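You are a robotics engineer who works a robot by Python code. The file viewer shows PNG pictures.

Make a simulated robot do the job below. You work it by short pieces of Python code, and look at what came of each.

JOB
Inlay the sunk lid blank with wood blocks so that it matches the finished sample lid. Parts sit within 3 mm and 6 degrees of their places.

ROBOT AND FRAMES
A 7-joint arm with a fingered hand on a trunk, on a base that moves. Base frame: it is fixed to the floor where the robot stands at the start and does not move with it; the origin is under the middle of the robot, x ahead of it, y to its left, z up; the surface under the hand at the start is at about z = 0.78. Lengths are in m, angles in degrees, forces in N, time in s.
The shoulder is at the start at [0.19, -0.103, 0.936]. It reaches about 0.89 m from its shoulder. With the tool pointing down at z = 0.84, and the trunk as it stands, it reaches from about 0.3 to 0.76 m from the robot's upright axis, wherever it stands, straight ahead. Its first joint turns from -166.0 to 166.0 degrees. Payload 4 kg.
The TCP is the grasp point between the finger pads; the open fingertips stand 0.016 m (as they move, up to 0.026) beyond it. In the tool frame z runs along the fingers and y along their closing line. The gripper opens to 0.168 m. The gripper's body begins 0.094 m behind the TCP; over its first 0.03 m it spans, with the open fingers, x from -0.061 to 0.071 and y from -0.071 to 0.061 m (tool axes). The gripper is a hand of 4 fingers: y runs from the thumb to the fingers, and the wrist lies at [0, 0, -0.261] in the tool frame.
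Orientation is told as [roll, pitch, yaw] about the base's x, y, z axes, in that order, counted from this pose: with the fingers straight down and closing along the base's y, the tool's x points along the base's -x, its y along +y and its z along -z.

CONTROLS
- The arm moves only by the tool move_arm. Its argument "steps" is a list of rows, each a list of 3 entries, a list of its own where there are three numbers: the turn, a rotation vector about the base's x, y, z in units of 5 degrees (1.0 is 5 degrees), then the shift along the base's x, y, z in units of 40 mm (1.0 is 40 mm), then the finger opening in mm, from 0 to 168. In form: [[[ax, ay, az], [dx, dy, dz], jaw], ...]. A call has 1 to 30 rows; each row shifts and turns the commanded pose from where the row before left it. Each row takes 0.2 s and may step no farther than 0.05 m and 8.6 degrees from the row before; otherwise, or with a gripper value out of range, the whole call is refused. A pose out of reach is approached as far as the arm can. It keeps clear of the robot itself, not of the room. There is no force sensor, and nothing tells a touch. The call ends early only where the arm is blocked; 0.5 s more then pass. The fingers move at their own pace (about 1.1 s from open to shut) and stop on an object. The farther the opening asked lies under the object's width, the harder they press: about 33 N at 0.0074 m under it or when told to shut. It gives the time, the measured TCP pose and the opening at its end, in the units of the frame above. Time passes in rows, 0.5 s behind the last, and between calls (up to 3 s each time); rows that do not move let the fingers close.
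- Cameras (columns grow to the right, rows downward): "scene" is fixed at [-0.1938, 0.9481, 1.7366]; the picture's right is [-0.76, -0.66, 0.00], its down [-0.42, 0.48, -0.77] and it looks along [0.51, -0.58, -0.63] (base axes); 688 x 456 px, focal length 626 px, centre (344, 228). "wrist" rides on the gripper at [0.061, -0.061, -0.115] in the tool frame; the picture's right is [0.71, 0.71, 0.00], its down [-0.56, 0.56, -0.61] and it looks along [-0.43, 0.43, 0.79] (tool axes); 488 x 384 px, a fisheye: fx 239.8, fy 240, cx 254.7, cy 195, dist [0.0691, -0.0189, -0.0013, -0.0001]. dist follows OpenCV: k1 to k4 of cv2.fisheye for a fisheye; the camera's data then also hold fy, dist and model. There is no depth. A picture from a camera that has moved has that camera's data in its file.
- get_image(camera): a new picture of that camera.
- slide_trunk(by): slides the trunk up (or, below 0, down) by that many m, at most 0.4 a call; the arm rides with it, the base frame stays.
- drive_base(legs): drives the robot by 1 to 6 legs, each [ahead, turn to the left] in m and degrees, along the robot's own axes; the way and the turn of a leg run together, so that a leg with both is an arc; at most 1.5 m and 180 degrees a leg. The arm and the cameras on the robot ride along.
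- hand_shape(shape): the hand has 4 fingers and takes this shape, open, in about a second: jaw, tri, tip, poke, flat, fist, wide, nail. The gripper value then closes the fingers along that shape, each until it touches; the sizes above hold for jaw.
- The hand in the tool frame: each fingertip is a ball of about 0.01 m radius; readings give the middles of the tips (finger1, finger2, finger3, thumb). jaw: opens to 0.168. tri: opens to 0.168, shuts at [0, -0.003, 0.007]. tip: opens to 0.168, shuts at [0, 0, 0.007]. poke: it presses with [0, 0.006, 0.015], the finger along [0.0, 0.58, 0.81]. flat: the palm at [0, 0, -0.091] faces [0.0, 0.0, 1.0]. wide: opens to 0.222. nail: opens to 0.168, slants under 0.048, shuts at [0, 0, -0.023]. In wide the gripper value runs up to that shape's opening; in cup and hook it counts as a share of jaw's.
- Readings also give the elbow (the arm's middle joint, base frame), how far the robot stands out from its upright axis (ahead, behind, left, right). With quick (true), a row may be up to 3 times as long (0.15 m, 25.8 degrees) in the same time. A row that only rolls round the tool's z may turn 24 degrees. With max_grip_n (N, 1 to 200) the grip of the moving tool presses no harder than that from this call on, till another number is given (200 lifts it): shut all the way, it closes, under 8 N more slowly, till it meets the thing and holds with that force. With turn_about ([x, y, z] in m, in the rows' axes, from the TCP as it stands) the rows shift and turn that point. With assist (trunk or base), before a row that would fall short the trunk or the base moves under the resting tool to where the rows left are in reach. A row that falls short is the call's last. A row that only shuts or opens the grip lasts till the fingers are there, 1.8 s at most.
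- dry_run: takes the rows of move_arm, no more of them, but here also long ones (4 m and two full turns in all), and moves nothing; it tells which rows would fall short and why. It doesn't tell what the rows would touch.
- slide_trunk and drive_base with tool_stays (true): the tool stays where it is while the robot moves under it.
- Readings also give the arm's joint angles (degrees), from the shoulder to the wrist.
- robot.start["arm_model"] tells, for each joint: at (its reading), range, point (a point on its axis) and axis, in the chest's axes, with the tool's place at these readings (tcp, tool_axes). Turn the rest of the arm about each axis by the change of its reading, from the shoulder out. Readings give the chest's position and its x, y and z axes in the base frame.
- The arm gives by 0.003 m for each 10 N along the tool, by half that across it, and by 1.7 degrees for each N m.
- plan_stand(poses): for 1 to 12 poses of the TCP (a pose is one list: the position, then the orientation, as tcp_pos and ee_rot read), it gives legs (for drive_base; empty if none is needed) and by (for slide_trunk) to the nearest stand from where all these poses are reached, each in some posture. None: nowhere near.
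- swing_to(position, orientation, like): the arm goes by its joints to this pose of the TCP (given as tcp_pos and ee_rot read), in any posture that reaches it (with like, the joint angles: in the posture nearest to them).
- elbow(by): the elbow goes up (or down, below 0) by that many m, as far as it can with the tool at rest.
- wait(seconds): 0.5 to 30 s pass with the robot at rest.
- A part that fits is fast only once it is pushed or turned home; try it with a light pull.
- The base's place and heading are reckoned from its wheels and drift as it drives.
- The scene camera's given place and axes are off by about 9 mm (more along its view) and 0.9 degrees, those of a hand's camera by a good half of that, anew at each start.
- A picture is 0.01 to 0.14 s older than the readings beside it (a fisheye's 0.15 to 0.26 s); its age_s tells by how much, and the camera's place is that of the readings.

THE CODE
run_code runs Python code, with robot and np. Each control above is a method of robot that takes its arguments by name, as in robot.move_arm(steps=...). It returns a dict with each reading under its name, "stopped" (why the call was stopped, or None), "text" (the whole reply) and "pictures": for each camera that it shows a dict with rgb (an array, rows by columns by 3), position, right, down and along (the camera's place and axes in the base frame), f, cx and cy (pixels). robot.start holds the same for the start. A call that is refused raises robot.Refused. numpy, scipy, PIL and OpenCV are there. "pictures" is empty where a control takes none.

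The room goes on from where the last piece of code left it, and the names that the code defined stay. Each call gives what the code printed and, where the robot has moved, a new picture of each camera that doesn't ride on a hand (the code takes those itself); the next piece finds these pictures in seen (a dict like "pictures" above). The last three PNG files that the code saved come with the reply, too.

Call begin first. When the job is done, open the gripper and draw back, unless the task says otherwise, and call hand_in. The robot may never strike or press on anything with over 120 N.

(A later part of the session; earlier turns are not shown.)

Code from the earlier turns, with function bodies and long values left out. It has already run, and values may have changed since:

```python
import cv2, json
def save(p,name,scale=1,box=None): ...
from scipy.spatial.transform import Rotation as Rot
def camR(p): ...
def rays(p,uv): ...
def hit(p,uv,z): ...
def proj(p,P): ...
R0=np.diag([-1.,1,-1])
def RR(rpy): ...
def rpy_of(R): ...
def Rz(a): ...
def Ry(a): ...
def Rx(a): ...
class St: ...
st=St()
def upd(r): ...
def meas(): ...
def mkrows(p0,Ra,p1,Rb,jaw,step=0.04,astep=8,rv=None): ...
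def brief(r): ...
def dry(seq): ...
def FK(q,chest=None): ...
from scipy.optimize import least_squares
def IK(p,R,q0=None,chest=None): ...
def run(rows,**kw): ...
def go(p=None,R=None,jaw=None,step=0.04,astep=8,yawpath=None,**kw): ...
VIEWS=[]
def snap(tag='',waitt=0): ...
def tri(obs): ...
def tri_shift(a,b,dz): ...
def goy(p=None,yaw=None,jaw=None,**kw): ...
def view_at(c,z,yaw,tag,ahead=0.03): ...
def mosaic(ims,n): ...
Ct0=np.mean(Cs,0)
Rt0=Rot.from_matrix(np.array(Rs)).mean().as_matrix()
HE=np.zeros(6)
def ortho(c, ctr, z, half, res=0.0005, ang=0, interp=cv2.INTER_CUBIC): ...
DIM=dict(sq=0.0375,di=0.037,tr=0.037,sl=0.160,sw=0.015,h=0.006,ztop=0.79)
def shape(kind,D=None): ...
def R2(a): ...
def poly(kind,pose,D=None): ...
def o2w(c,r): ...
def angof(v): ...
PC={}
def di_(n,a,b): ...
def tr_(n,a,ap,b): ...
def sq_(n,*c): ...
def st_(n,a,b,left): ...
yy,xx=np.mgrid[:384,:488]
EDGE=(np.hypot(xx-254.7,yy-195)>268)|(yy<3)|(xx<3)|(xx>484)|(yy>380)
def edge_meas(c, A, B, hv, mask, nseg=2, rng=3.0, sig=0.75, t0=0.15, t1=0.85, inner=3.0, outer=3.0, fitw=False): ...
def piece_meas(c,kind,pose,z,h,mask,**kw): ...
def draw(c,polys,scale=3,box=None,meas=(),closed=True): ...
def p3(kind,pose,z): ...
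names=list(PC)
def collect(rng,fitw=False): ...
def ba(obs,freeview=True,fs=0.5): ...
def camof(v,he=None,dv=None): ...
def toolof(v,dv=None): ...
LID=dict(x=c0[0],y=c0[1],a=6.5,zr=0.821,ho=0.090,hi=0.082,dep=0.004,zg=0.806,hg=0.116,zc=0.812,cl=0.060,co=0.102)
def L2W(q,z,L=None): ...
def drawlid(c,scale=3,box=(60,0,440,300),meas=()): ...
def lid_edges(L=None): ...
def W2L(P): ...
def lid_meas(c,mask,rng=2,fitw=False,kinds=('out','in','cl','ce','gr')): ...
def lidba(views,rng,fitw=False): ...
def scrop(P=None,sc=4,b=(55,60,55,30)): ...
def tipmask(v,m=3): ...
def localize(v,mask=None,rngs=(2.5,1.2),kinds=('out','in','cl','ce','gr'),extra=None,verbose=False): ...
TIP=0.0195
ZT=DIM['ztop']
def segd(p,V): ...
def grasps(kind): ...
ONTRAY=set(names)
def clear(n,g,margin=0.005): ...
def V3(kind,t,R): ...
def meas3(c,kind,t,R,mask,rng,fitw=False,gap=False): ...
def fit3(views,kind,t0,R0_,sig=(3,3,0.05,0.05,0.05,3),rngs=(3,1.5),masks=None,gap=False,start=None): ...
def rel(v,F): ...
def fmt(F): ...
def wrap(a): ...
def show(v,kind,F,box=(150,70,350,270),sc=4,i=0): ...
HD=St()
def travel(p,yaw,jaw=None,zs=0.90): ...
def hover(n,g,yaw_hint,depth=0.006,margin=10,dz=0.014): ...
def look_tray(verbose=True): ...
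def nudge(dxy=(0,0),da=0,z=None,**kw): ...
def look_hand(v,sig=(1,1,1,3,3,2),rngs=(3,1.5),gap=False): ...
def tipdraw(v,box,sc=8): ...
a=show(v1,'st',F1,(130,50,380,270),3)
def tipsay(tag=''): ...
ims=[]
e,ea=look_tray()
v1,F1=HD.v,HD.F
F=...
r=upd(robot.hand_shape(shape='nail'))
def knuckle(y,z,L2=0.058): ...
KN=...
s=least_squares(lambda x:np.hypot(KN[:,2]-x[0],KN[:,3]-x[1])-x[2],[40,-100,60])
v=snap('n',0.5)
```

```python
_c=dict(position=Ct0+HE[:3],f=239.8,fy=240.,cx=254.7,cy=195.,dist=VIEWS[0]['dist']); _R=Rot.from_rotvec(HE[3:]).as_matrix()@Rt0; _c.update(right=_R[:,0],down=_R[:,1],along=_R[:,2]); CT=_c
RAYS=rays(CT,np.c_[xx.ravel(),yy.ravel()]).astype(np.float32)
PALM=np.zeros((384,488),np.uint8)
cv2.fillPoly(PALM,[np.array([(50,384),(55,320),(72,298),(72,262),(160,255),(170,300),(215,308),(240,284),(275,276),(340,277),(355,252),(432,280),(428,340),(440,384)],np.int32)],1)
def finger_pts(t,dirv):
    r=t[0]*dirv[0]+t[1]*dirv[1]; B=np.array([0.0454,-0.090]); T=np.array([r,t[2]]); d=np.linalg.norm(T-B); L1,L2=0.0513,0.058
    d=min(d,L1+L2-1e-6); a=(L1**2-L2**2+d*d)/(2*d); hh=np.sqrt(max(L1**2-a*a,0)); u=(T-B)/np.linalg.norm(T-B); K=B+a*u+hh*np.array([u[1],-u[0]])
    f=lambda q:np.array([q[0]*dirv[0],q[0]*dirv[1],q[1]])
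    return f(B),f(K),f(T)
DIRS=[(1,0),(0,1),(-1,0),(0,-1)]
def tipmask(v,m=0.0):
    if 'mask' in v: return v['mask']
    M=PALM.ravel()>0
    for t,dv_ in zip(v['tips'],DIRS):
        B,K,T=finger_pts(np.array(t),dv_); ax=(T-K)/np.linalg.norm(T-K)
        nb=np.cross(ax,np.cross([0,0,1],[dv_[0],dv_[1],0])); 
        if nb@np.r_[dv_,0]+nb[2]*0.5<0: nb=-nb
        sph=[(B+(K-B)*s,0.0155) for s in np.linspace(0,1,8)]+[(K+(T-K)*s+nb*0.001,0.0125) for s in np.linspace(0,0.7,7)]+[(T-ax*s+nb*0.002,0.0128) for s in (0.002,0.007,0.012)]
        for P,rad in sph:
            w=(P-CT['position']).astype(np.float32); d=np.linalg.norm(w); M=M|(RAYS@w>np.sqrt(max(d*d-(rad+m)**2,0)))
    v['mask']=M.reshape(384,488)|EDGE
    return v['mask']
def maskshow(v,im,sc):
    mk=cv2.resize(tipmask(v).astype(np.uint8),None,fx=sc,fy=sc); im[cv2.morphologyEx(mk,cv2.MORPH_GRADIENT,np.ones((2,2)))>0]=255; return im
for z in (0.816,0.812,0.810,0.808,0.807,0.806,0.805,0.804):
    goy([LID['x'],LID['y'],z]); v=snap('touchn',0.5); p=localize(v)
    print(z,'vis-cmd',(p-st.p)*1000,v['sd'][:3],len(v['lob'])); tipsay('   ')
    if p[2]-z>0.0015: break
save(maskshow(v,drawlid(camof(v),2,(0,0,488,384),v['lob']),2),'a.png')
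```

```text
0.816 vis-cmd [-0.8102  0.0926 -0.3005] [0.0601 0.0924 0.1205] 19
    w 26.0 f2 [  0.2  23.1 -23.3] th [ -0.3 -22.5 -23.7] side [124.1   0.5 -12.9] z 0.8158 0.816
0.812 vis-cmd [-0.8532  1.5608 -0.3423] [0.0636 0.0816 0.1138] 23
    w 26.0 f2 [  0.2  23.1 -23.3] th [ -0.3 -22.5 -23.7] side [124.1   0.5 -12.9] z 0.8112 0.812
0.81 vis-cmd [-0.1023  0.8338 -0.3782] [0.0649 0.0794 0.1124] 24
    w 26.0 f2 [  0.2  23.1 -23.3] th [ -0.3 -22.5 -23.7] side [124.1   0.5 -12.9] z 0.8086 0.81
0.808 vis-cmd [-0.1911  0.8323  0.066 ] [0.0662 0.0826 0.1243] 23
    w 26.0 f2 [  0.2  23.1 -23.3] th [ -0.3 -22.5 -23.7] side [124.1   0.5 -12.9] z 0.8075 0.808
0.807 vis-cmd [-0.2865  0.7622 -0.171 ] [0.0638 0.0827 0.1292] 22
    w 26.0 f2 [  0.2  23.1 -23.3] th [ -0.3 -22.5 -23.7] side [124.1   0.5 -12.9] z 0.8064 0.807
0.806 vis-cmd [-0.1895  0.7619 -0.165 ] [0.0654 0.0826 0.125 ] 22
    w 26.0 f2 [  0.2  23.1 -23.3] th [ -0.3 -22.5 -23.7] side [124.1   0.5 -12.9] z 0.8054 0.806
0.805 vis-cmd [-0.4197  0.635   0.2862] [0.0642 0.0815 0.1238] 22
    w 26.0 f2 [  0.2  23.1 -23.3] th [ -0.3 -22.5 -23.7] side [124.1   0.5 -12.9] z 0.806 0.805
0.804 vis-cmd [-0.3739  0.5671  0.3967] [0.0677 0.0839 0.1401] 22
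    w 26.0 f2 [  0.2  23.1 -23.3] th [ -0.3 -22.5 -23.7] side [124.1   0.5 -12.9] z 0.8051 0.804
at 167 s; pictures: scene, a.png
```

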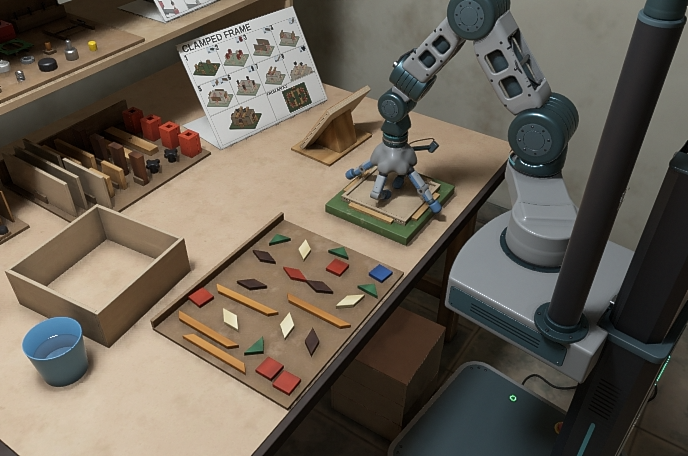

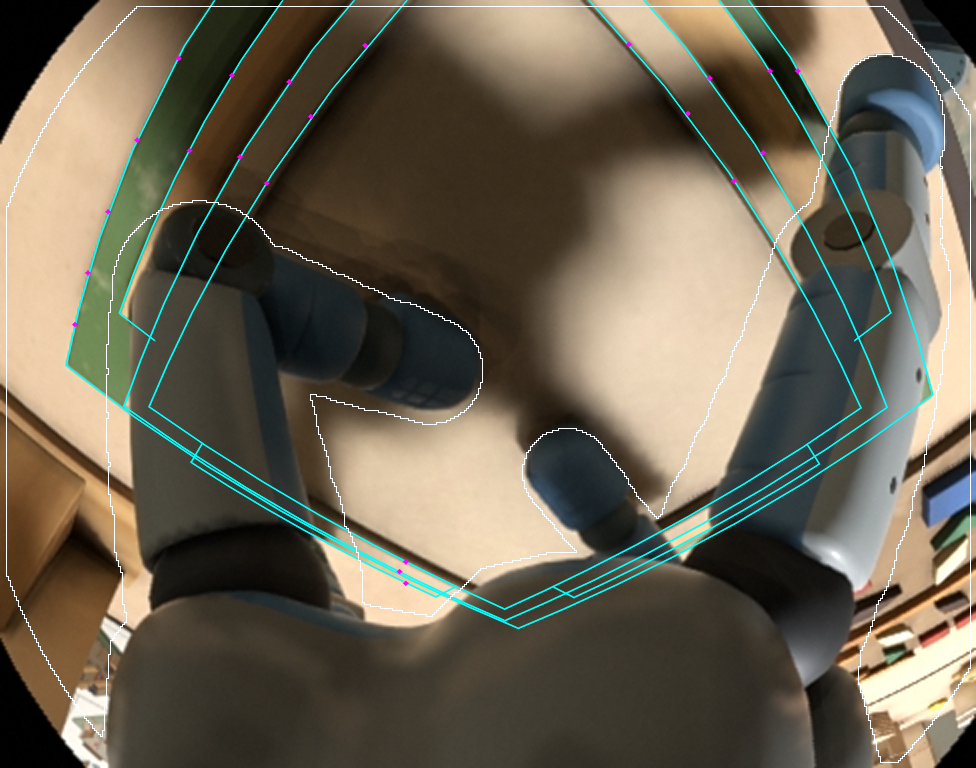

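```python
for z in (0.803,0.802,0.801):
    goy([LID['x'],LID['y'],z]); v=snap('touchn',0.5); p=localize(v)
    print(z,'vis',p,'vis-cmd',(p-st.p)*1000,v['rot']); print('   ',v['tips'])
    if p[2]-z>0.002: break
goy([LID['x'],LID['y'],0.83])
q=L2W([-0.075,0],0.83)[0]; goy(q)
for z in (0.820,0.816,0.813,0.810,0.807):
    goy([q[0],q[1],z]); v=snap('touchs',0.5); p=localize(v)
    print(z,'vis-cmd',None if p is None else (p-st.p)*1000,v['rot'],v['tcp']); print('   ',v['tips'])
    if v['tcp'][2]-z>0.004: break
save(scrop(sc=6,b=(70,70,70,40)),'a.png')
goy([q[0],q[1],0.84]); print(st.r['fingertips'])
```

```text
0.803 vis [ 0.537  -0.085   0.8041] vis-cmd [-0.3973  0.4948  1.1034] [-0.1 -0.1  6.3]
    [[0.1241, 0.0005, -0.0129], [0.0002, 0.0231, -0.0233], [-0.1237, -0.0005, -0.0131], [0.0002, -0.022, -0.0231]]
0.802 vis [ 0.537  -0.085   0.8037] vis-cmd [-0.3452  0.4392  1.6703] [-0.2 -0.1  6.3]
    [[0.1241, 0.0005, -0.0129], [0.0006, 0.0216, -0.0244], [-0.1237, -0.0005, -0.0131], [0.0006, -0.0219, -0.0235]]
0.801 vis [ 0.5371 -0.085   0.8036] vis-cmd [-0.3305  0.4738  2.6375] [-0.1 -0.1  6.3]
    [[0.1241, 0.0005, -0.0129], [0.0006, 0.0216, -0.0244], [-0.1237, -0.0005, -0.0131], [0.0006, -0.0219, -0.0235]]
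0.82 vis-cmd [-0.5626  0.9389  0.643 ] [-0.1  0.1  6.4] [ 0.4608 -0.0938  0.8202]
    [[0.1241, 0.0005, -0.0129], [-0.0001, 0.0234, -0.0223], [-0.1237, -0.0005, -0.0131], [0.0006, -0.0217, -0.0225]]
0.816 vis-cmd [-0.3929  1.0219  0.6754] [-0.1  0.   6.4] [ 0.4604 -0.0932  0.8159]
    [[0.1241, 0.0005, -0.0129], [-0.0001, 0.0234, -0.0223], [-0.1237, -0.0005, -0.0131], [0.0006, -0.0217, -0.0225]]
0.813 vis-cmd [-0.0041  0.3622  0.1605] [-0.1 -0.1  6.2] [ 0.4606 -0.0939  0.813 ]
    [[0.1241, 0.0005, -0.0129], [-0.0001, 0.0234, -0.0223], [-0.1239, 0.0005, -0.0128], [0.0006, -0.0217, -0.0225]]
0.81 vis-cmd [0.1278 0.208  1.1473] [-0.2 -0.4  6.5] [ 0.4619 -0.0954  0.8106]
    [[0.1241, 0.0005, -0.0129], [-0.0001, 0.0234, -0.0223], [-0.1253, -0.0004, -0.0136], [0.0006, -0.0217, -0.0225]]
0.807 vis-cmd [-0.1479 -0.9012  0.484 ] [-0.1 -0.8  6.5] [ 0.4619 -0.0952  0.8092]
    [[0.1241, 0.0005, -0.0129], [-0.0001, 0.0234, -0.0223], [-0.1257, -0.0005, -0.0151], [0.0006, -0.0217, -0.0225]]
[[0.1241, 0.0005, -0.0129], [-0.0001, 0.0234, -0.0223], [-0.1223, 0.0005, -0.0116], [0.0006, -0.0217, -0.0225]]
at 178 s; pictures: scene, a.png
```

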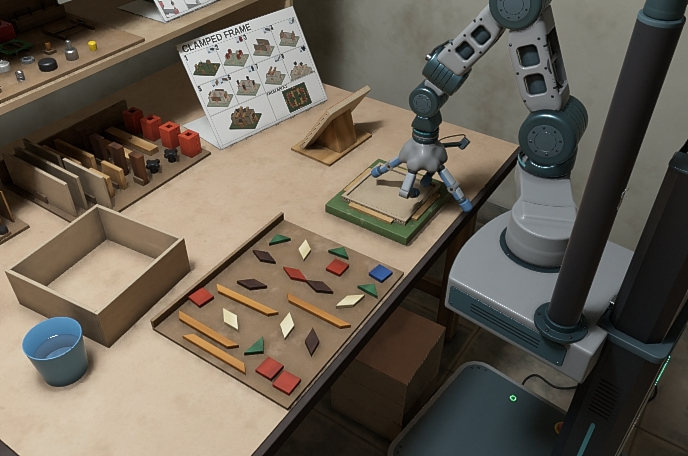

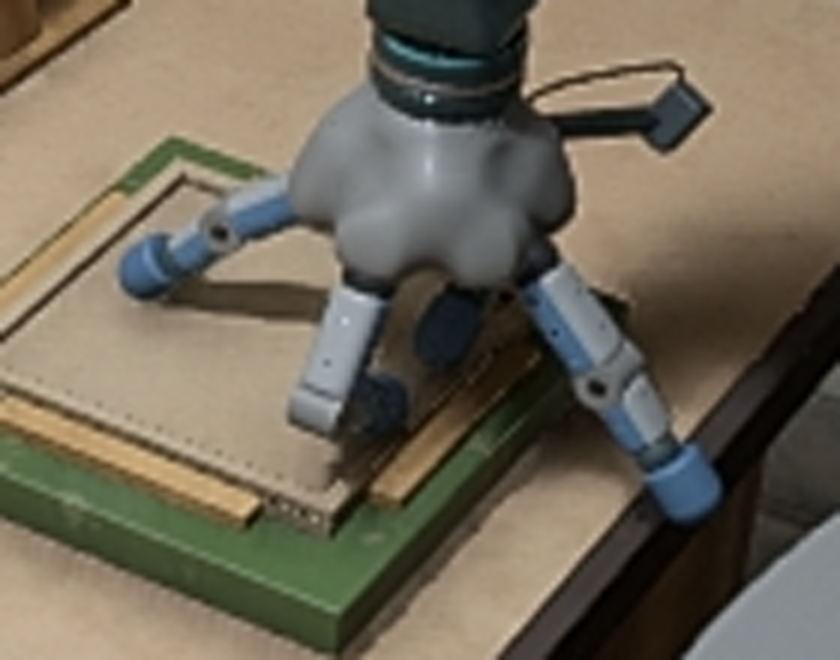

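```python
NAIL=-0.0113
goy([st.p[0],st.p[1],0.93]); goy([0.47,0.12,0.95],-45,jaw=100)
sims=[]
for sh,js in (('flat',(168,80,26,0)),('wide',(100,48,26,12)),('fist',(168,26)),('poke',(168,26))):
    r=upd(robot.hand_shape(shape=sh))
    for j in js:
        r=go(jaw=j); upd(robot.wait(seconds=0.5)); print(sh,j,st.r['gripper_width'],st.r['fingertips']); sims.append(scrop(sc=3))
save(mosaic(sims,4),'b.png')
r=upd(robot.hand_shape(shape='nail')); go(jaw=40)
```

```text
flat 168 0.0001 [[0.0268, -0.0004, 0.0176], [-0.0008, 0.035, 0.0183], [-0.0254, -0.0005, 0.0177], [-0.0002, 0.0236, -0.0042]]
flat 80 0.0001 [[0.0268, -0.0004, 0.0176], [-0.0008, 0.035, 0.0183], [-0.0254, -0.0005, 0.0177], [-0.0002, 0.0236, -0.0042]]
flat 26 0.0001 [[0.0268, -0.0004, 0.0176], [-0.0008, 0.035, 0.0183], [-0.0254, -0.0005, 0.0177], [-0.0002, 0.0236, -0.0042]]
flat 0 0.0001 [[0.0268, -0.0004, 0.0176], [-0.0008, 0.035, 0.0183], [-0.0254, -0.0005, 0.0177], [-0.0002, 0.0236, -0.0042]]
wide 100 0.0999 [[0.0591, 0.0, 0.0074], [0.0, 0.0599, 0.0061], [-0.0597, 0.0005, 0.0073], [-0.0003, -0.0589, 0.0072]]
wide 48 0.0482 [[0.0327, -0.0001, 0.0065], [0.0, 0.0332, 0.0073], [-0.0338, 0.0003, 0.0073], [0.0003, -0.0341, 0.0069]]
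wide 26 0.0252 [[0.0235, -0.0004, 0.0065], [0.0005, 0.023, 0.0069], [-0.0226, 0.0006, 0.0069], [0.0001, -0.0219, 0.0066]]
wide 12 0.0121 [[0.0158, -0.0005, 0.0074], [0.0007, 0.0158, 0.0067], [-0.0136, -0.0004, 0.0066], [-0.0004, -0.0157, 0.0074]]
fist 168 0.0 [[0.0056, 0.0005, 0.0035], [-0.0003, 0.0171, 0.0084], [-0.006, 0.0003, 0.0035], [0.0004, 0.0101, -0.0079]]
fist 26 0.0 [[0.0055, 0.0, 0.0012], [-0.0005, 0.0164, 0.0074], [-0.0052, -0.0004, 0.0021], [-0.0007, 0.0116, -0.0086]]
poke 168 0.0 [[0.0202, 0.0002, -0.0258], [-0.0003, 0.021, -0.0269], [-0.0196, -0.0003, -0.0256], [0.0008, 0.0, 0.0073]]
poke 26 0.0 [[0.0202, 0.0002, -0.0258], [-0.0003, 0.021, -0.0269], [-0.0196, -0.0003, -0.0256], [0.0008, 0.0, 0.0073]]
at 225 s; pictures: scene, b.png
```

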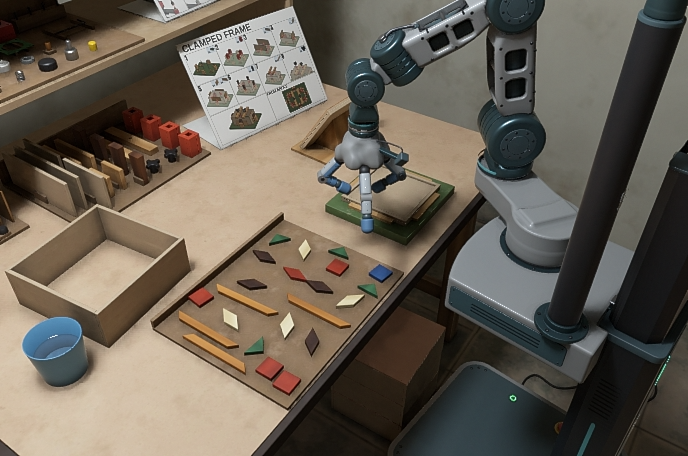

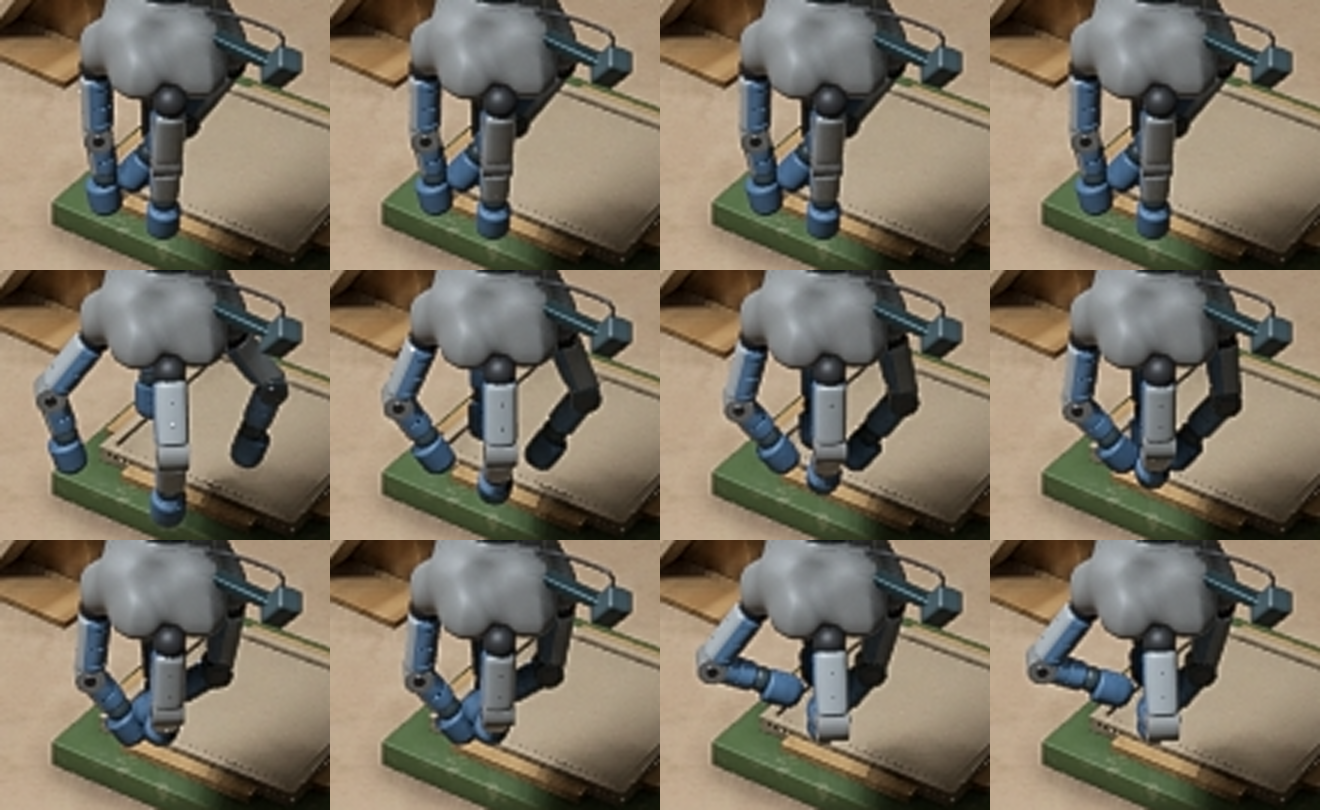

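```python
for F_ in (1,2,3,5):
    go(jaw=20,max_grip_n=F_); r=go(jaw=0); tipsay('F%d t%.1f'%(F_,r['time_s']))
    for i in range(3): r=upd(robot.wait(seconds=1.0)); tipsay('   ')
go(jaw=40)
# side-finger landing spots
def landing(ctr,a,skip=()):
    out=[]
    for s in (1,-1):
        best=(1,'')
        for m in ONTRAY:
            if m in skip: continue
            V=poly(*PC[m]); dd=min(segd(ctr+s*rr*(R2(a)@[0,1]),V)-0.012 for rr in (0.113,0.122,0.131))
            if dd<best[0]: best=(dd,m)
        P=ctr+s*0.124*(R2(a)@[0,1]); out.append((round(float(best[0])*1000),best[1],np.round(P,3).tolist()))
    return out
for n in names:
    if n[0]=='x': continue
    gs=grasps(PC[n][0]); kind,pose=PC[n]
    for g in gs[:len(gs)//2]: print(n,g[1],[round(float(x[0])) for x in clear(n,g)[0]],landing(pose[:2]+R2(pose[2])@np.array(g[0]),pose[2]+g[1],(n,)))
```

```text
F1 t228.1 w 0.0 f2 [ -0.9   9.  -22.8] th [  0.2  -7.2 -22.8] side [122.5   0.4 -11.9] z 0.9495 0.95
    w 0.0 f2 [  0.5   9.  -22.7] th [  0.2  -7.2 -22.8] side [120.    0.2  -9.7] z 0.9495 0.95
    w 0.0 f2 [  0.5   9.  -22.7] th [  0.2  -7.2 -22.8] side [120.    0.2  -9.7] z 0.9495 0.95
    w 0.0 f2 [  0.5   9.  -22.7] th [  0.2  -7.2 -22.8] side [120.    0.2  -9.7] z 0.9495 0.95
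F2 t233.5 w 0.0 f2 [ -0.3   8.5 -23.4] th [  0.1  -7.7 -23.7] side [120.1  -0.8  -9.8] z 0.9495 0.95
    w 0.0 f2 [ -0.3   8.5 -23.4] th [  0.1  -7.7 -23.7] side [120.6  -0.2  -9.1] z 0.9495 0.95
    w 0.0 f2 [ -0.3   8.5 -23.4] th [  0.1  -7.7 -23.7] side [120.6  -0.2  -9.1] z 0.9495 0.95
    w 0.0 f2 [ -0.3   8.5 -23.4] th [  0.1  -7.7 -23.7] side [120.6  -0.2  -9.1] z 0.9495 0.95
F3 t238.9 w 0.2 f2 [  0.3   7.9 -22.6] th [ -0.3  -6.3 -23.7] side [120.9  -0.1  -9.6] z 0.9495 0.95
    w 0.2 f2 [  0.3   7.9 -22.6] th [ -0.3  -6.3 -23.7] side [116.9  -0.2  -5. ] z 0.9495 0.95
    w 0.2 f2 [  0.3   7.9 -22.6] th [ -0.3  -6.3 -23.7] side [116.9  -0.2  -5. ] z 0.9495 0.95
    w 0.2 f2 [  0.3   7.9 -22.6] th [ -0.3  -6.3 -23.7] side [116.9  -0.2  -5. ] z 0.9495 0.95
F5 t244.2 w 0.0 f2 [  0.2   7.9 -22.6] th [  0.3  -7.  -24.2] side [119.2   0.2  -8.2] z 0.9495 0.95
    w 0.0 f2 [  0.2   7.9 -22.6] th [  0.3  -7.  -24.2] side [102.   -0.1   2.2] z 0.9495 0.95
    w 0.0 f2 [  0.2   7.9 -22.6] th [  0.3  -7.  -24.2] side [101.8   0.    3. ] z 0.9495 0.95
    w 0.0 f2 [  0.2   7.9 -22.6] th [  0.3  -7.  -24.2] side [101.8   0.    3. ] z 0.9495 0.95
tA 90 [69, 30] [(39, 'd1', [0.701, 0.316]), (51, 'c1', [0.583, 0.098])]
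tB 90 [48, -6] [(6, 'tA', [0.623, 0.173]), (-8, 'xb', [0.381, 0.12])]
tC 90 [-9, -10] [(-14, 'q1', [0.5, 0.2]), (100, 'xb', [0.252, 0.19])]
tD 90 [-5, 11] [(-9, 's4', [0.444, 0.34]), (42, 's3', [0.43, 0.587])]
d1 67.5 [22, 51] [(71, 'tA', [0.739, 0.236]), (-3, 's4', [0.503, 0.31])]
d1 112.5 [3, 35] [(105, 's1', [0.731, 0.331]), (4, 'q1', [0.511, 0.215])]
d2 67.5 [39, -1] [(57, 's1', [0.7, 0.364]), (-5, 's4', [0.453, 0.339])]
d2 112.5 [39, 7] [(-10, 'q2', [0.655, 0.447]), (-12, 'xr', [0.498, 0.255])]
d3 67.5 [14, 15] [(15, 'c1', [0.584, 0.238]), (3, 's4', [0.341, 0.287])]
d3 112.5 [16, 17] [(-9, 'd2', [0.566, 0.331]), (-19, 'tC', [0.359, 0.194])]
d4 67.5 [47, 10] [(-4, 'c2', [0.409, 0.265]), (-23, 'q4', [0.334, 0.502])]
d4 112.5 [27, 22] [(-19, 's4', [0.481, 0.326]), (48, 'q4', [0.261, 0.441])]
c1 67.5 [18, 18] [(91, 'tA', [0.602, 0.079]), (9, 'd2', [0.532, 0.316])]
c1 112.5 [20, 35] [(46, 'tA', [0.676, 0.138]), (-20, 'd3', [0.458, 0.256])]
c2 67.5 [15, 22] [(-10, 's4', [0.471, 0.342]), (44, 'tC', [0.3, 0.162])]
c2 112.5 [3, 35] [(-17, 'd4', [0.382, 0.376]), (-25, 'xb', [0.388, 0.128])]
c3 67.5 [20, 11] [(8, 'd2', [0.631, 0.372]), (-17, 's3', [0.436, 0.525])]
c3 112.5 [8, 2] [(-12, 'q2', [0.657, 0.463]), (9, 'c4', [0.411, 0.434])]
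c4 67.5 [9, 10] [(-19, 'd3', [0.466, 0.266]), (-8, 'q3', [0.407, 0.507])]
c4 112.5 [18, 16] [(2, 'd2', [0.542, 0.322]), (-3, 'q4', [0.33, 0.451])]
q1 0 [-9, 11] [(-5, 'c1', [0.596, 0.208]), (2, 'tC', [0.35, 0.175])]
q1 90 [25, 28] [(-17, 's4', [0.457, 0.315]), (45, 'tB', [0.49, 0.069])]
q2 0 [-4, 8] [(104, 's1', [0.751, 0.443]), (-15, 'c3', [0.503, 0.452])]
q2 90 [44, 16] [(37, 's2', [0.631, 0.571]), (17, 'd1', [0.623, 0.323])]
q3 0 [25, 20] [(-19, 's2', [0.51, 0.496]), (37, 'q4', [0.263, 0.469])]
q3 90 [8, -18] [(72, 's3', [0.374, 0.606]), (-5, 'd4', [0.4, 0.359])]
q4 0 [18, 26] [(-5, 's3', [0.463, 0.503]), (122, 'd4', [0.218, 0.466])]
q4 90 [-17, 51] [(94, 'q3', [0.322, 0.607]), (-8, 'd4', [0.359, 0.362])]
s1 90 [8, 5] [(-18, 'c4', [0.43, 0.373]), (11, 'q2', [0.674, 0.416])]
s2 90 [-14, 10] [(-5, 'tD', [0.426, 0.486]), (38, 'q2', [0.673, 0.514])]
s3 90 [-14, 33] [(10, 's2', [0.615, 0.537]), (-5, 'q4', [0.369, 0.507])]
s4 90 [18, 18] [(69, 'c2', [0.296, 0.304]), (-12, 'd2', [0.542, 0.334])]
at 248 s; pictures: scene
```

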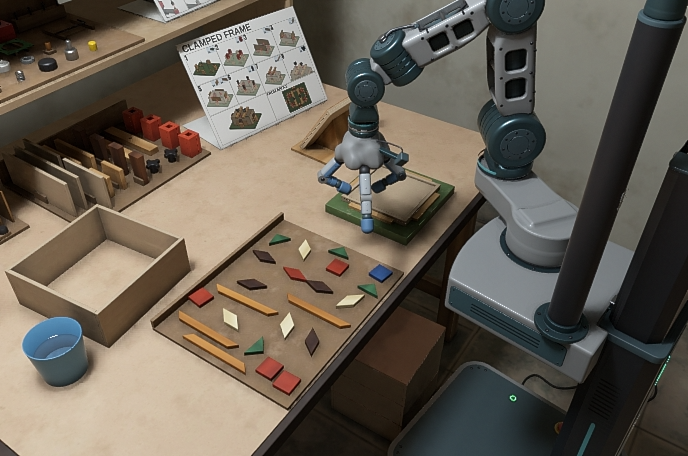

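```python
INLID={}
def localize(v,rngs=(3,1.5),skip=(),lid=True,tray=True,sigp=1.5,sigr=0.08):
    mask=tipmask(v); v['dv']=np.zeros(6); p0=toolof(v)[0]
    for rg in rngs:
        c=camof(v); ob=[]
        if lid and p0[1]<0.12: ob+=lid_meas(c,mask,rg,kinds=('out','cl','ce','gr') if INLID else ('out','in','cl','ce','gr'))
        if tray and p0[1]>0.08:
            for m in ONTRAY:
                if m in skip: continue
                k,po=PC[m]
                if np.linalg.norm(po[:2]-p0[:2])>0.19: continue
                t=np.r_[po[:2],ZT]; R=Rz(po[2])
                for o in meas3(c,k,t,R,mask,rg): o['P']=R@o['q']+t; o['sd']=np.hypot(o['sd'],0.25); ob.append(o)
        if len(ob)<3: v['lob']=ob; v['sd']=np.full(6,9.); return p0
        P=np.array([o['P'] for o in ob]);U=np.array([o['u'] for o in ob]);M=np.array([o['m'] for o in ob]);sd=np.hypot([o['sd'] for o in ob],0.2)
        def f(x):
            r=np.sum((proj(camof(v,None,x/1000),P)-U)*M,1)/sd; r=np.sign(r)*np.sqrt(np.log1p((r/2)**2))*2
            return np.r_[r,x[:3]/sigp,x[3:]/(1000*np.radians(sigr))]
        s=least_squares(f,v['dv']*1000,method='lm'); v['dv']=s.x/1000
    v['lob']=ob; v['sd']=np.sqrt(np.diag(np.linalg.inv(s.jac.T@s.jac)))
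    return toolof(v)[0]
def hover(n,g,yaw_hint,margin=10,z=0.800):
    kind,pose=PC[n]; ctr=pose[:2]+R2(pose[2])@np.array(g[0]); yaw=pose[2]+g[1]-90; yaw=yaw_hint+wrap(yaw-yaw_hint)
    HD.n=n; HD.kind=kind; HD.g=g; HD.open=min(g[2]*1000+margin,48)
    travel(np.r_[ctr,0.9],yaw,HD.open); goy(np.r_[ctr,z+0.012]); goy(np.r_[ctr,z])
def look_tray(verbose=True,w=0.5):
    v=snap('pick_'+HD.n,w); kind,pose=PC[HD.n]; localize(v,skip=(HD.n,))
    F=fit3(v,kind,np.r_[pose[:2],ZT],Rz(pose[2]),sig=(2,2,0.2,0.05,0.05,2))
    p,R=toolof(v); ctr=F['t'][:2]+R2(F['pose'][2])@np.array(HD.g[0])
    pin=p+R@[0,0,NAIL]
    e=ctr-pin[:2]; ea=wrap(F['pose'][2]+HD.g[1]-90-rpy_of(R)[2]); HD.depth=ZT-pin[2]
    if verbose: print('tray',fmt(F),'| err',np.round(e*1000,2),round(ea,2),'depth %.2f (sd %.2f) zcmd %.4f'%(HD.depth*1000,v['sd'][2],st.p[2]),'rot',v['rot'])
    HD.v,HD.F=v,F
    return e,ea
g=grasps('di')[0]
hover('c1',g,-73); e,ea=look_tray(); nudge(e,ea)
for z in (0.788,0.782,0.778,0.775):
    nudge(z=z,step=0.006); e,ea=look_tray(); print('   ',st.r['fingertips'])
save(draw(camof(HD.v),[V3('di',HD.F['t'],HD.F['R'])],2,None,HD.F['obs'][0]+HD.v['lob']),'a.png'); save(scrop(sc=5,b=(80,80,80,40)),'b.png')
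```

```text
tray dx [ 0.11 -0.26  0.04  0.    0.   -0.24] sd [0.13 0.09 0.18 0.05 0.05 0.15] n 17 res 0.16 | err [ 1.13 -0.17] 0.06 depth -15.83 (sd 0.22) zcmd 0.8000 rot [  0.2   0.1 106.2]
tray dx [ 0.17 -0.24  0.12  0.    0.   -0.24] sd [0.13 0.09 0.17 0.05 0.05 0.12] n 18 res 0.04 | err [-0.49  0.06] 0.05 depth -4.42 (sd 0.24) zcmd 0.7880 rot [  0.2   0.1 106.2]
    [[0.1243, -0.0003, -0.0119], [-0.0005, 0.0273, -0.0235], [-0.1241, -0.0001, -0.0128], [0.0005, -0.0268, -0.0246]]
tray dx [ 0.24 -0.45  0.01 -0.    0.   -0.01] sd [0.13 0.09 0.17 0.05 0.05 0.13] n 19 res 0.12 | err [-0.66  0.32] 0.21 depth 1.66 (sd 0.25) zcmd 0.7820 rot [  0.1  -0.1 106.3]
    [[0.1243, -0.0003, -0.0119], [-0.0005, 0.0273, -0.0235], [-0.1254, 0.0, -0.0141], [0.0005, -0.0268, -0.0246]]
tray dx [ 0.35 -1.2   0.26  0.01  0.01 -0.39] sd [0.14 0.09 0.16 0.05 0.05 0.13] n 18 res 0.16 | err [-0.73 -0.73] -0.07 depth 3.11 (sd 0.26) zcmd 0.7780 rot [  0.1  -0.8 106.3]
    [[0.1243, -0.0003, -0.0119], [-0.0005, 0.0273, -0.0235], [-0.1249, -0.0005, -0.0136], [0.0005, -0.0268, -0.0246]]
tray dx [ 0.29 -0.65  0.06  0.    0.   -0.01] sd [0.14 0.09 0.16 0.05 0.05 0.12] n 19 res 0.10 | err [-0.9  -0.31] 0.11 depth 5.18 (sd 0.26) zcmd 0.7750 rot [ -0.1  -1.4 106.4]
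    [[0.1239, 0.0009, -0.0127], [-0.0005, 0.0273, -0.0235], [-0.1253, 0.0, -0.0136], [0.0005, -0.0268, -0.0246]]
at 261 s; pictures: scene, a.png, b.png
```

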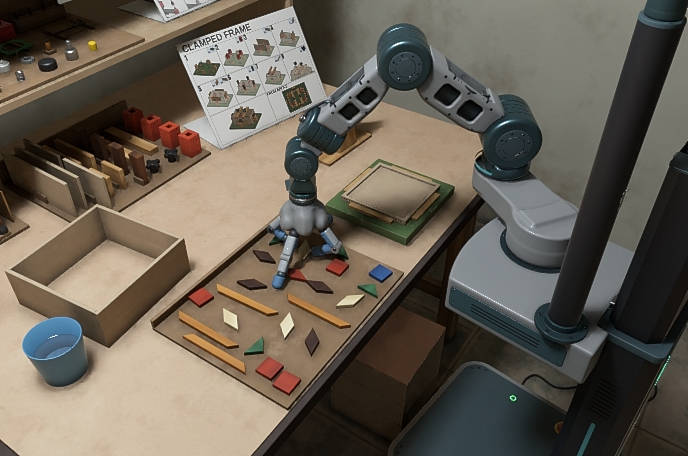

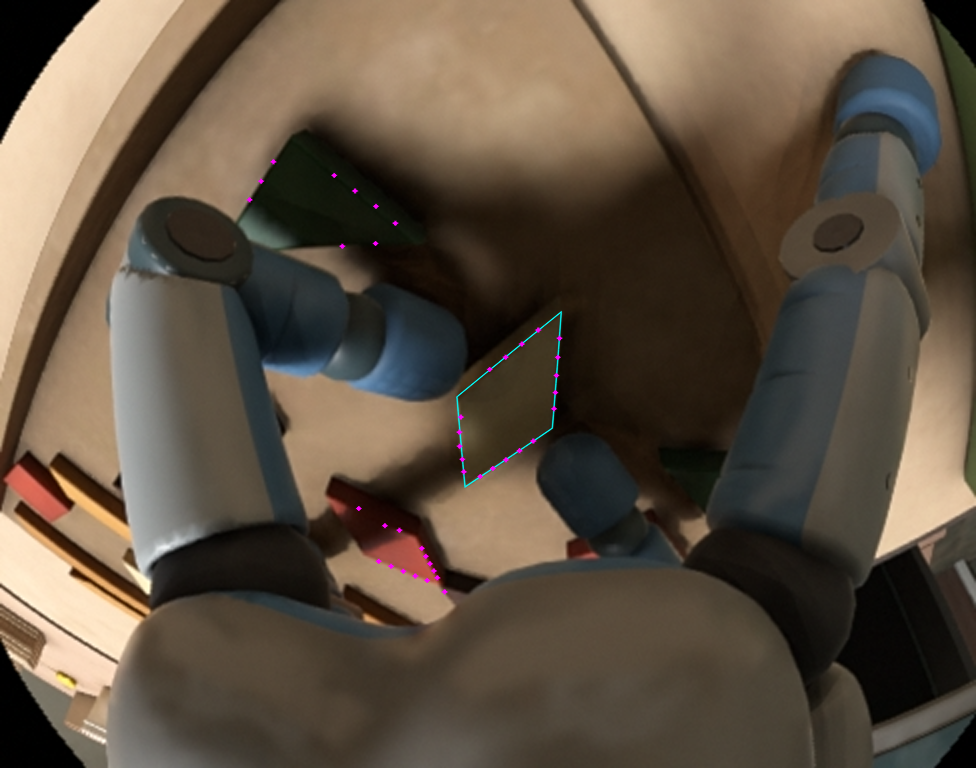

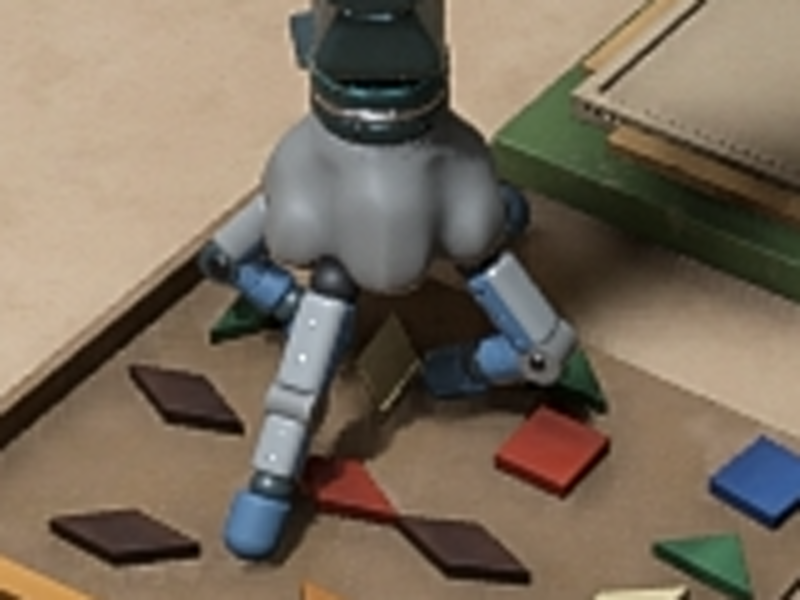

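```python
r=go(jaw=0,max_grip_n=2); tipsay('closed'); e,ea=look_tray(); tipsay('closed'); v1,F1=HD.v,HD.F; HD.t,HD.R=rel(v1,F1); print(HD.t*1000)
bx=(160,110,350,290)
ims=[show(v1,'di',F1,bx,4)]
for z in (0.785,0.797):
    nudge(z=z,step=0.005); v=snap('lift',0.5); tipsay(z); F=look_hand(v); print(fmt(F)); ims.append(show(v,'di',F,bx,4))
save(np.clip(255*(mosaic(ims,3)/255.)**0.6,0,255).astype(np.uint8),'a.png',0.8)
```

```text
closed w 21.7 f2 [  0.   19.2 -23.8] th [  0.4 -18.9 -23.6] side [122.1  -0.7 -11.1] z 0.7791 0.775
tray dx [ 0.53 -0.48  0.02  0.    0.   -0.17] sd [0.17 0.11 0.17 0.05 0.05 0.13] n 12 res 0.10 | err [-0.71  0.27] -0.05 depth 5.29 (sd 0.26) zcmd 0.7750 rot [  0.   -0.9 106.4]
closed w 21.5 f2 [  0.   19.2 -23.8] th [  0.4 -18.9 -23.6] side [120.    0.6 -10.2] z 0.7789 0.775
[ -0.5437   0.5955 -16.6032]
0.785 w 18.9 f2 [ -0.1  18.2 -23.3] th [  0.2 -17.9 -23.8] side [115.6   0.2  -6.1] z 0.7879 0.785
dx [-1.38  0.74 -0.8  -3.2  -3.11  2.09] sd [0.49 0.26 0.72 2.09 1.98 0.36] n 12 res 0.23
0.797 w 0.1 f2 [  0.4   9.5 -21.1] th [  0.3  -7.2 -22.2] side [123.8  -0.2 -12.2] z 0.7986 0.797
dx [-0.32 -0.01  0.4   0.01  0.   -2.05] sd [0.58 0.36 0.8  2.3  2.37 0.51] n 7 res 0.17
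at 266 s; pictures: scene, a.png
```

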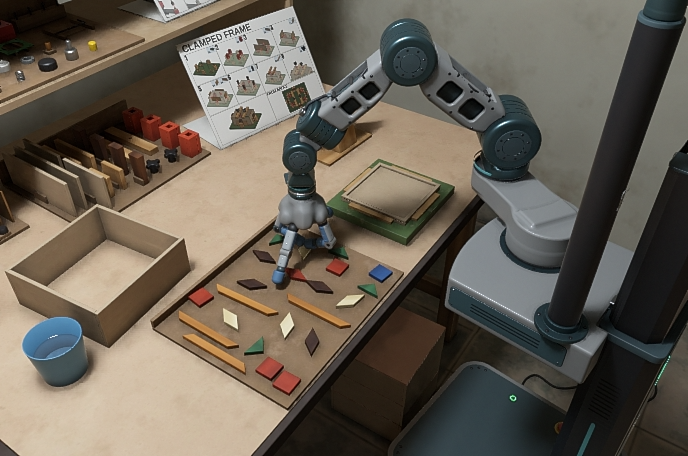

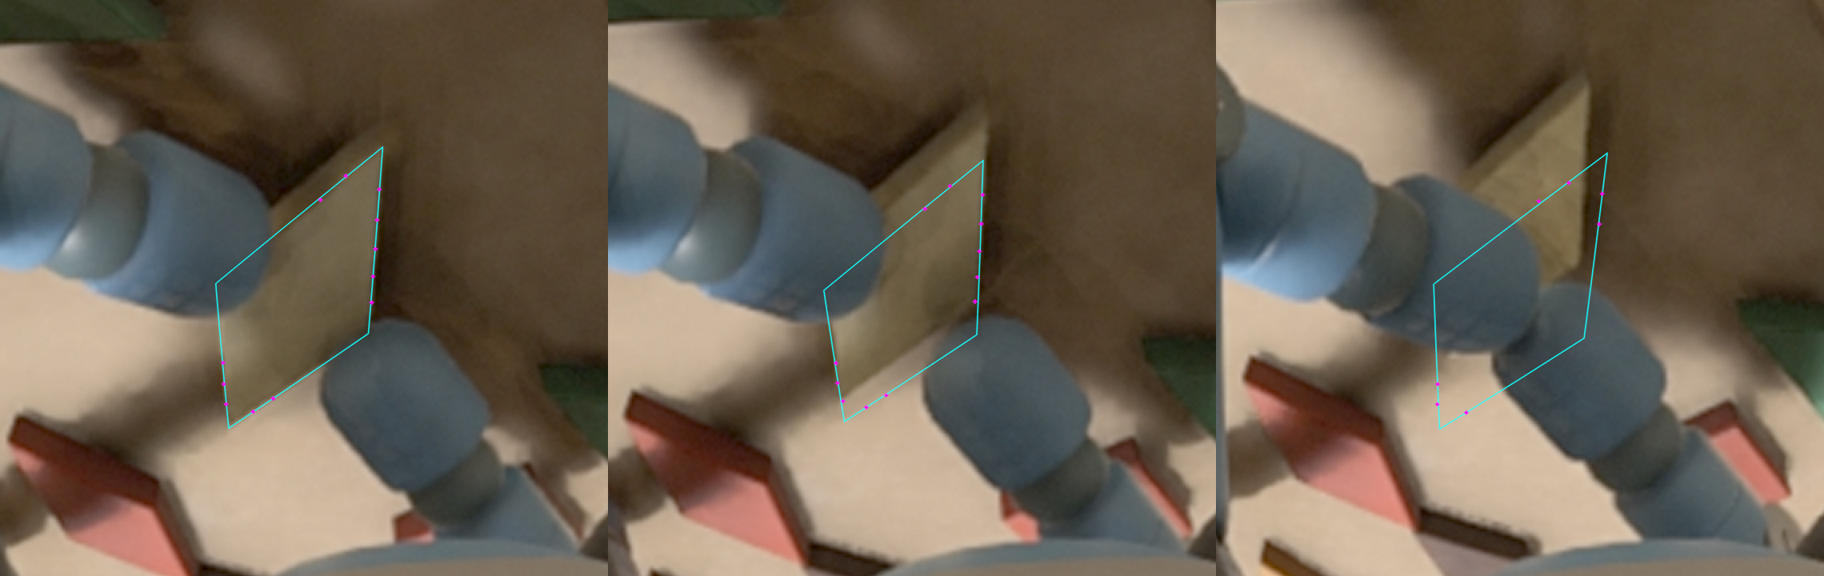

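```python
go(jaw=HD.open); nudge(z=0.80); e,ea=look_tray(); PC['c1'][1]=HD.F['pose']; nudge(e,ea)
def wiggle_down(z,amp=2.0,n=6):
    dz=(z-st.p[2])/n; seq=[amp*(1 if i%2==0 else -1) for i in range(n)]+[0]; rows=[];prev=0
    for i,a in enumerate(seq):
        rows.append([[0,0,(a-prev)/5],[0,0,(dz if i<n else 0)/0.04],float(st.jaw)]); rows.append([[0,0,0],[0,0,0],float(st.jaw)]); prev=a
    st.p[2]=z; return run(rows)
nudge(z=0.784,step=0.006)
wiggle_down(0.775); e,ea=look_tray(); print('   ',st.r['fingertips'])
wiggle_down(0.772,n=4); e,ea=look_tray(); print('   ',st.r['fingertips'])
save(draw(camof(HD.v),[V3('di',HD.F['t'],HD.F['R'])],2,None,HD.F['obs'][0]+HD.v['lob']),'a.png')
```

```text
tray dx [ 0.07 -0.08  0.13  0.    0.   -0.36] sd [0.13 0.1  0.18 0.05 0.05 0.13] n 17 res 0.12 | err [-0.5   0.72] -0.06 depth -16.59 (sd 0.23) zcmd 0.8000 rot [  0.1   0.2 106.3]
tray dx [ 0.79  1.9  -0.25 -0.   -0.01  0.01] sd [0.15 0.13 0.18 0.05 0.05 0.17] n 15 res 0.25 | err [ 0.81 -2.96] -0.22 depth 6.98 (sd 0.25) zcmd 0.7750 rot [ -0.2  -1.3 106.3]
    [[0.1238, 0.0006, -0.0134], [0.0003, 0.027, -0.0231], [-0.1252, 0.0, -0.0144], [0.0006, -0.0269, -0.0227]]
tray dx [-0.93  1.58 -0.5  -0.01 -0.02  0.23] sd [0.15 0.1  0.17 0.05 0.05 0.15] n 18 res 0.27 | err [ 1.48 -2.27] -0.03 depth 8.37 (sd 0.24) zcmd 0.7720 rot [ -0.2  -2.  106.4]
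    [[0.1254, -0.0002, -0.014], [0.0003, 0.027, -0.0231], [-0.1248, 0.0004, -0.0137], [0.0006, -0.0269, -0.0227]]
at 276 s; pictures: scene, a.png
```

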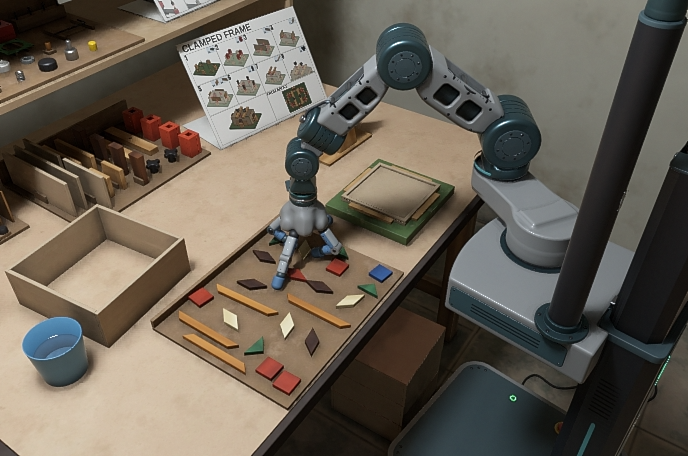

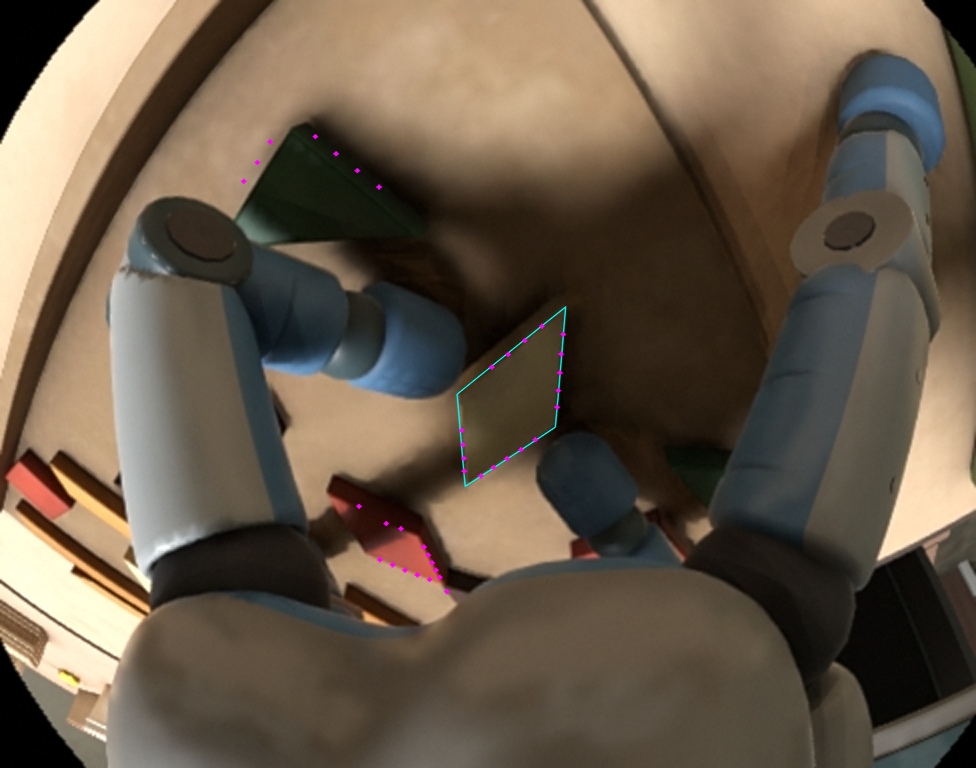

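```python
print(st.r['tcp_pos'],st.p)
goy([st.p[0],st.p[1],0.80]); goy([st.p[0],st.p[1],0.88])
st.tilt=0.; st.mz=-0.0233
def Rof(yaw,tilt): return RR([0,0,yaw])@Ry(tilt)
def Mcmd(): return st.p+st.R@[0,0,st.mz]
def goM(M=None,yaw=None,tilt=None,jaw=None,step=0.04,astep=8,**kw):
    M0=Mcmd(); M=M0 if M is None else np.array(M,float); yaw=st.yaw if yaw is None else yaw; tilt=st.tilt if tilt is None else tilt; jaw=st.jaw if jaw is None else jaw
    n=int(max(1,np.ceil(np.linalg.norm(M-M0)/step-1e-9),np.ceil(np.hypot(yaw-st.yaw,tilt-st.tilt)/astep-1e-9)))
    rows=[]; p,R=st.p,st.R
    for i in range(1,n+1):
        s=i/n; R1=Rof(st.yaw+(yaw-st.yaw)*s,st.tilt+(tilt-st.tilt)*s); p1=M0+(M-M0)*s-R1@[0,0,st.mz]
        rows.append([list(map(float,Rot.from_matrix(R1@R.T).as_rotvec(degrees=True)/5)),list(map(float,(p1-p)/0.04)),float(jaw)]); p,R=p1,R1
    st.p,st.R,st.yaw,st.tilt,st.jaw=p,R,float(yaw),float(tilt),jaw
    return run(rows,**kw)
def nudge(dxy=(0,0),da=0,z=None,dz=0,**kw):
    M=Mcmd(); return goM(np.r_[M[:2]+dxy,M[2]+dz if z is None else z],st.yaw+da,**kw)
def travel(xy,yaw,tilt=None,jaw=None,zs=0.90):
    M=Mcmd()
    if M[2]<zs-1e-4: goM([M[0],M[1],zs])
    return goM([xy[0],xy[1],zs],yaw,tilt,jaw)
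def yawof(R): return angof(R[:2,1])-90
LOW=0.012   # lowest point under the tip middle (nail shape)
def hover(n,g,yaw_hint,tilt,margin=10,h=0.018):
    kind,pose=PC[n]; ctr=pose[:2]+R2(pose[2])@np.array(g[0]); yaw=pose[2]+g[1]-90; yaw=yaw_hint+wrap(yaw-yaw_hint)
    HD.n=n; HD.kind=kind; HD.g=g; HD.open=min(g[2]*1000+margin,48)
    travel(ctr,yaw,tilt,HD.open); z=ZT-DIM['h']+LOW+h; goM(np.r_[ctr,z+0.012]); goM(np.r_[ctr,z])
def look_tray(verbose=True,w=0.5):
    v=snap('pick_'+HD.n,w); kind,pose=PC[HD.n]
    F=fit3(v,kind,np.r_[pose[:2],ZT],Rz(pose[2]),sig=(2,2,0.5,0.05,0.05,2),rngs=(3,2,1.5))
    p,R=toolof(v); ctr=F['t'][:2]+R2(F['pose'][2])@np.array(HD.g[0]); M=p+R@[0,0,st.mz]
    e=ctr-M[:2]; ea=wrap(F['pose'][2]+HD.g[1]-90-yawof(R)); HD.depth=F['t'][2]-M[2]+LOW
    if verbose: print('tray',fmt(F),'| err',np.round(e*1000,2),round(ea,2),'depth %.2f cmd %.2f read-cmd %.1f'%(HD.depth*1000,(ZT-Mcmd()[2]+LOW)*1000,(v['tcp'][2]-st.p[2])*1000),'rot',v['rot'])
    HD.v,HD.F=v,F
    return e,ea
hover('s4',grasps('st')[1],-173,9); brief(st.r); e,ea=look_tray(); nudge(e,ea)
nudge(z=ZT-DIM['h']+LOW+0.002,step=0.006); e,ea=look_tray(); print(st.r['fingertips'])
save(draw(camof(HD.v),[V3('st',HD.F['t'],HD.F['R'])],2,None,HD.F['obs'][0]),'a.png'); save(scrop(sc=5,b=(80,80,90,60)),'b.png')
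```

```text
[0.565, 0.2002, 0.7779] [0.5675 0.198  0.772 ]
t 287.3 tcp [0.4199, 0.3197, 0.7942] rot [-0.2, 8.9, -173.2] w 0.0277 j [-1.1, -72.8, 34.0, 121.8, 8.6, 20.4, 153.9] stop None
tray dx [ 1.6   0.69  0.16 -0.   -0.   -0.09] sd [0.12 0.08 0.18 0.05 0.05 0.06] n 23 res 0.10 | err [2.42 0.81] 0.03 depth -9.36 cmd -9.50 read-cmd 0.1 rot [  -0.2    8.9 -173.2]
tray dx [-0.54  0.54  0.62 -0.01 -0.   -0.11] sd [0.24 0.21 0.37 0.05 0.05 0.06] n 22 res 0.07 | err [-2.18 -0.7 ] 0.02 depth 6.73 cmd 6.50 read-cmd 1.2 rot [  -0.1    8.3 -173.2]
[[0.1161, 0.0008, -0.0056], [-0.0002, 0.0225, -0.0245], [-0.1228, 0.0006, -0.0116], [0.0005, -0.0214, -0.024]]
at 290 s; pictures: scene, a.png, b.png
```

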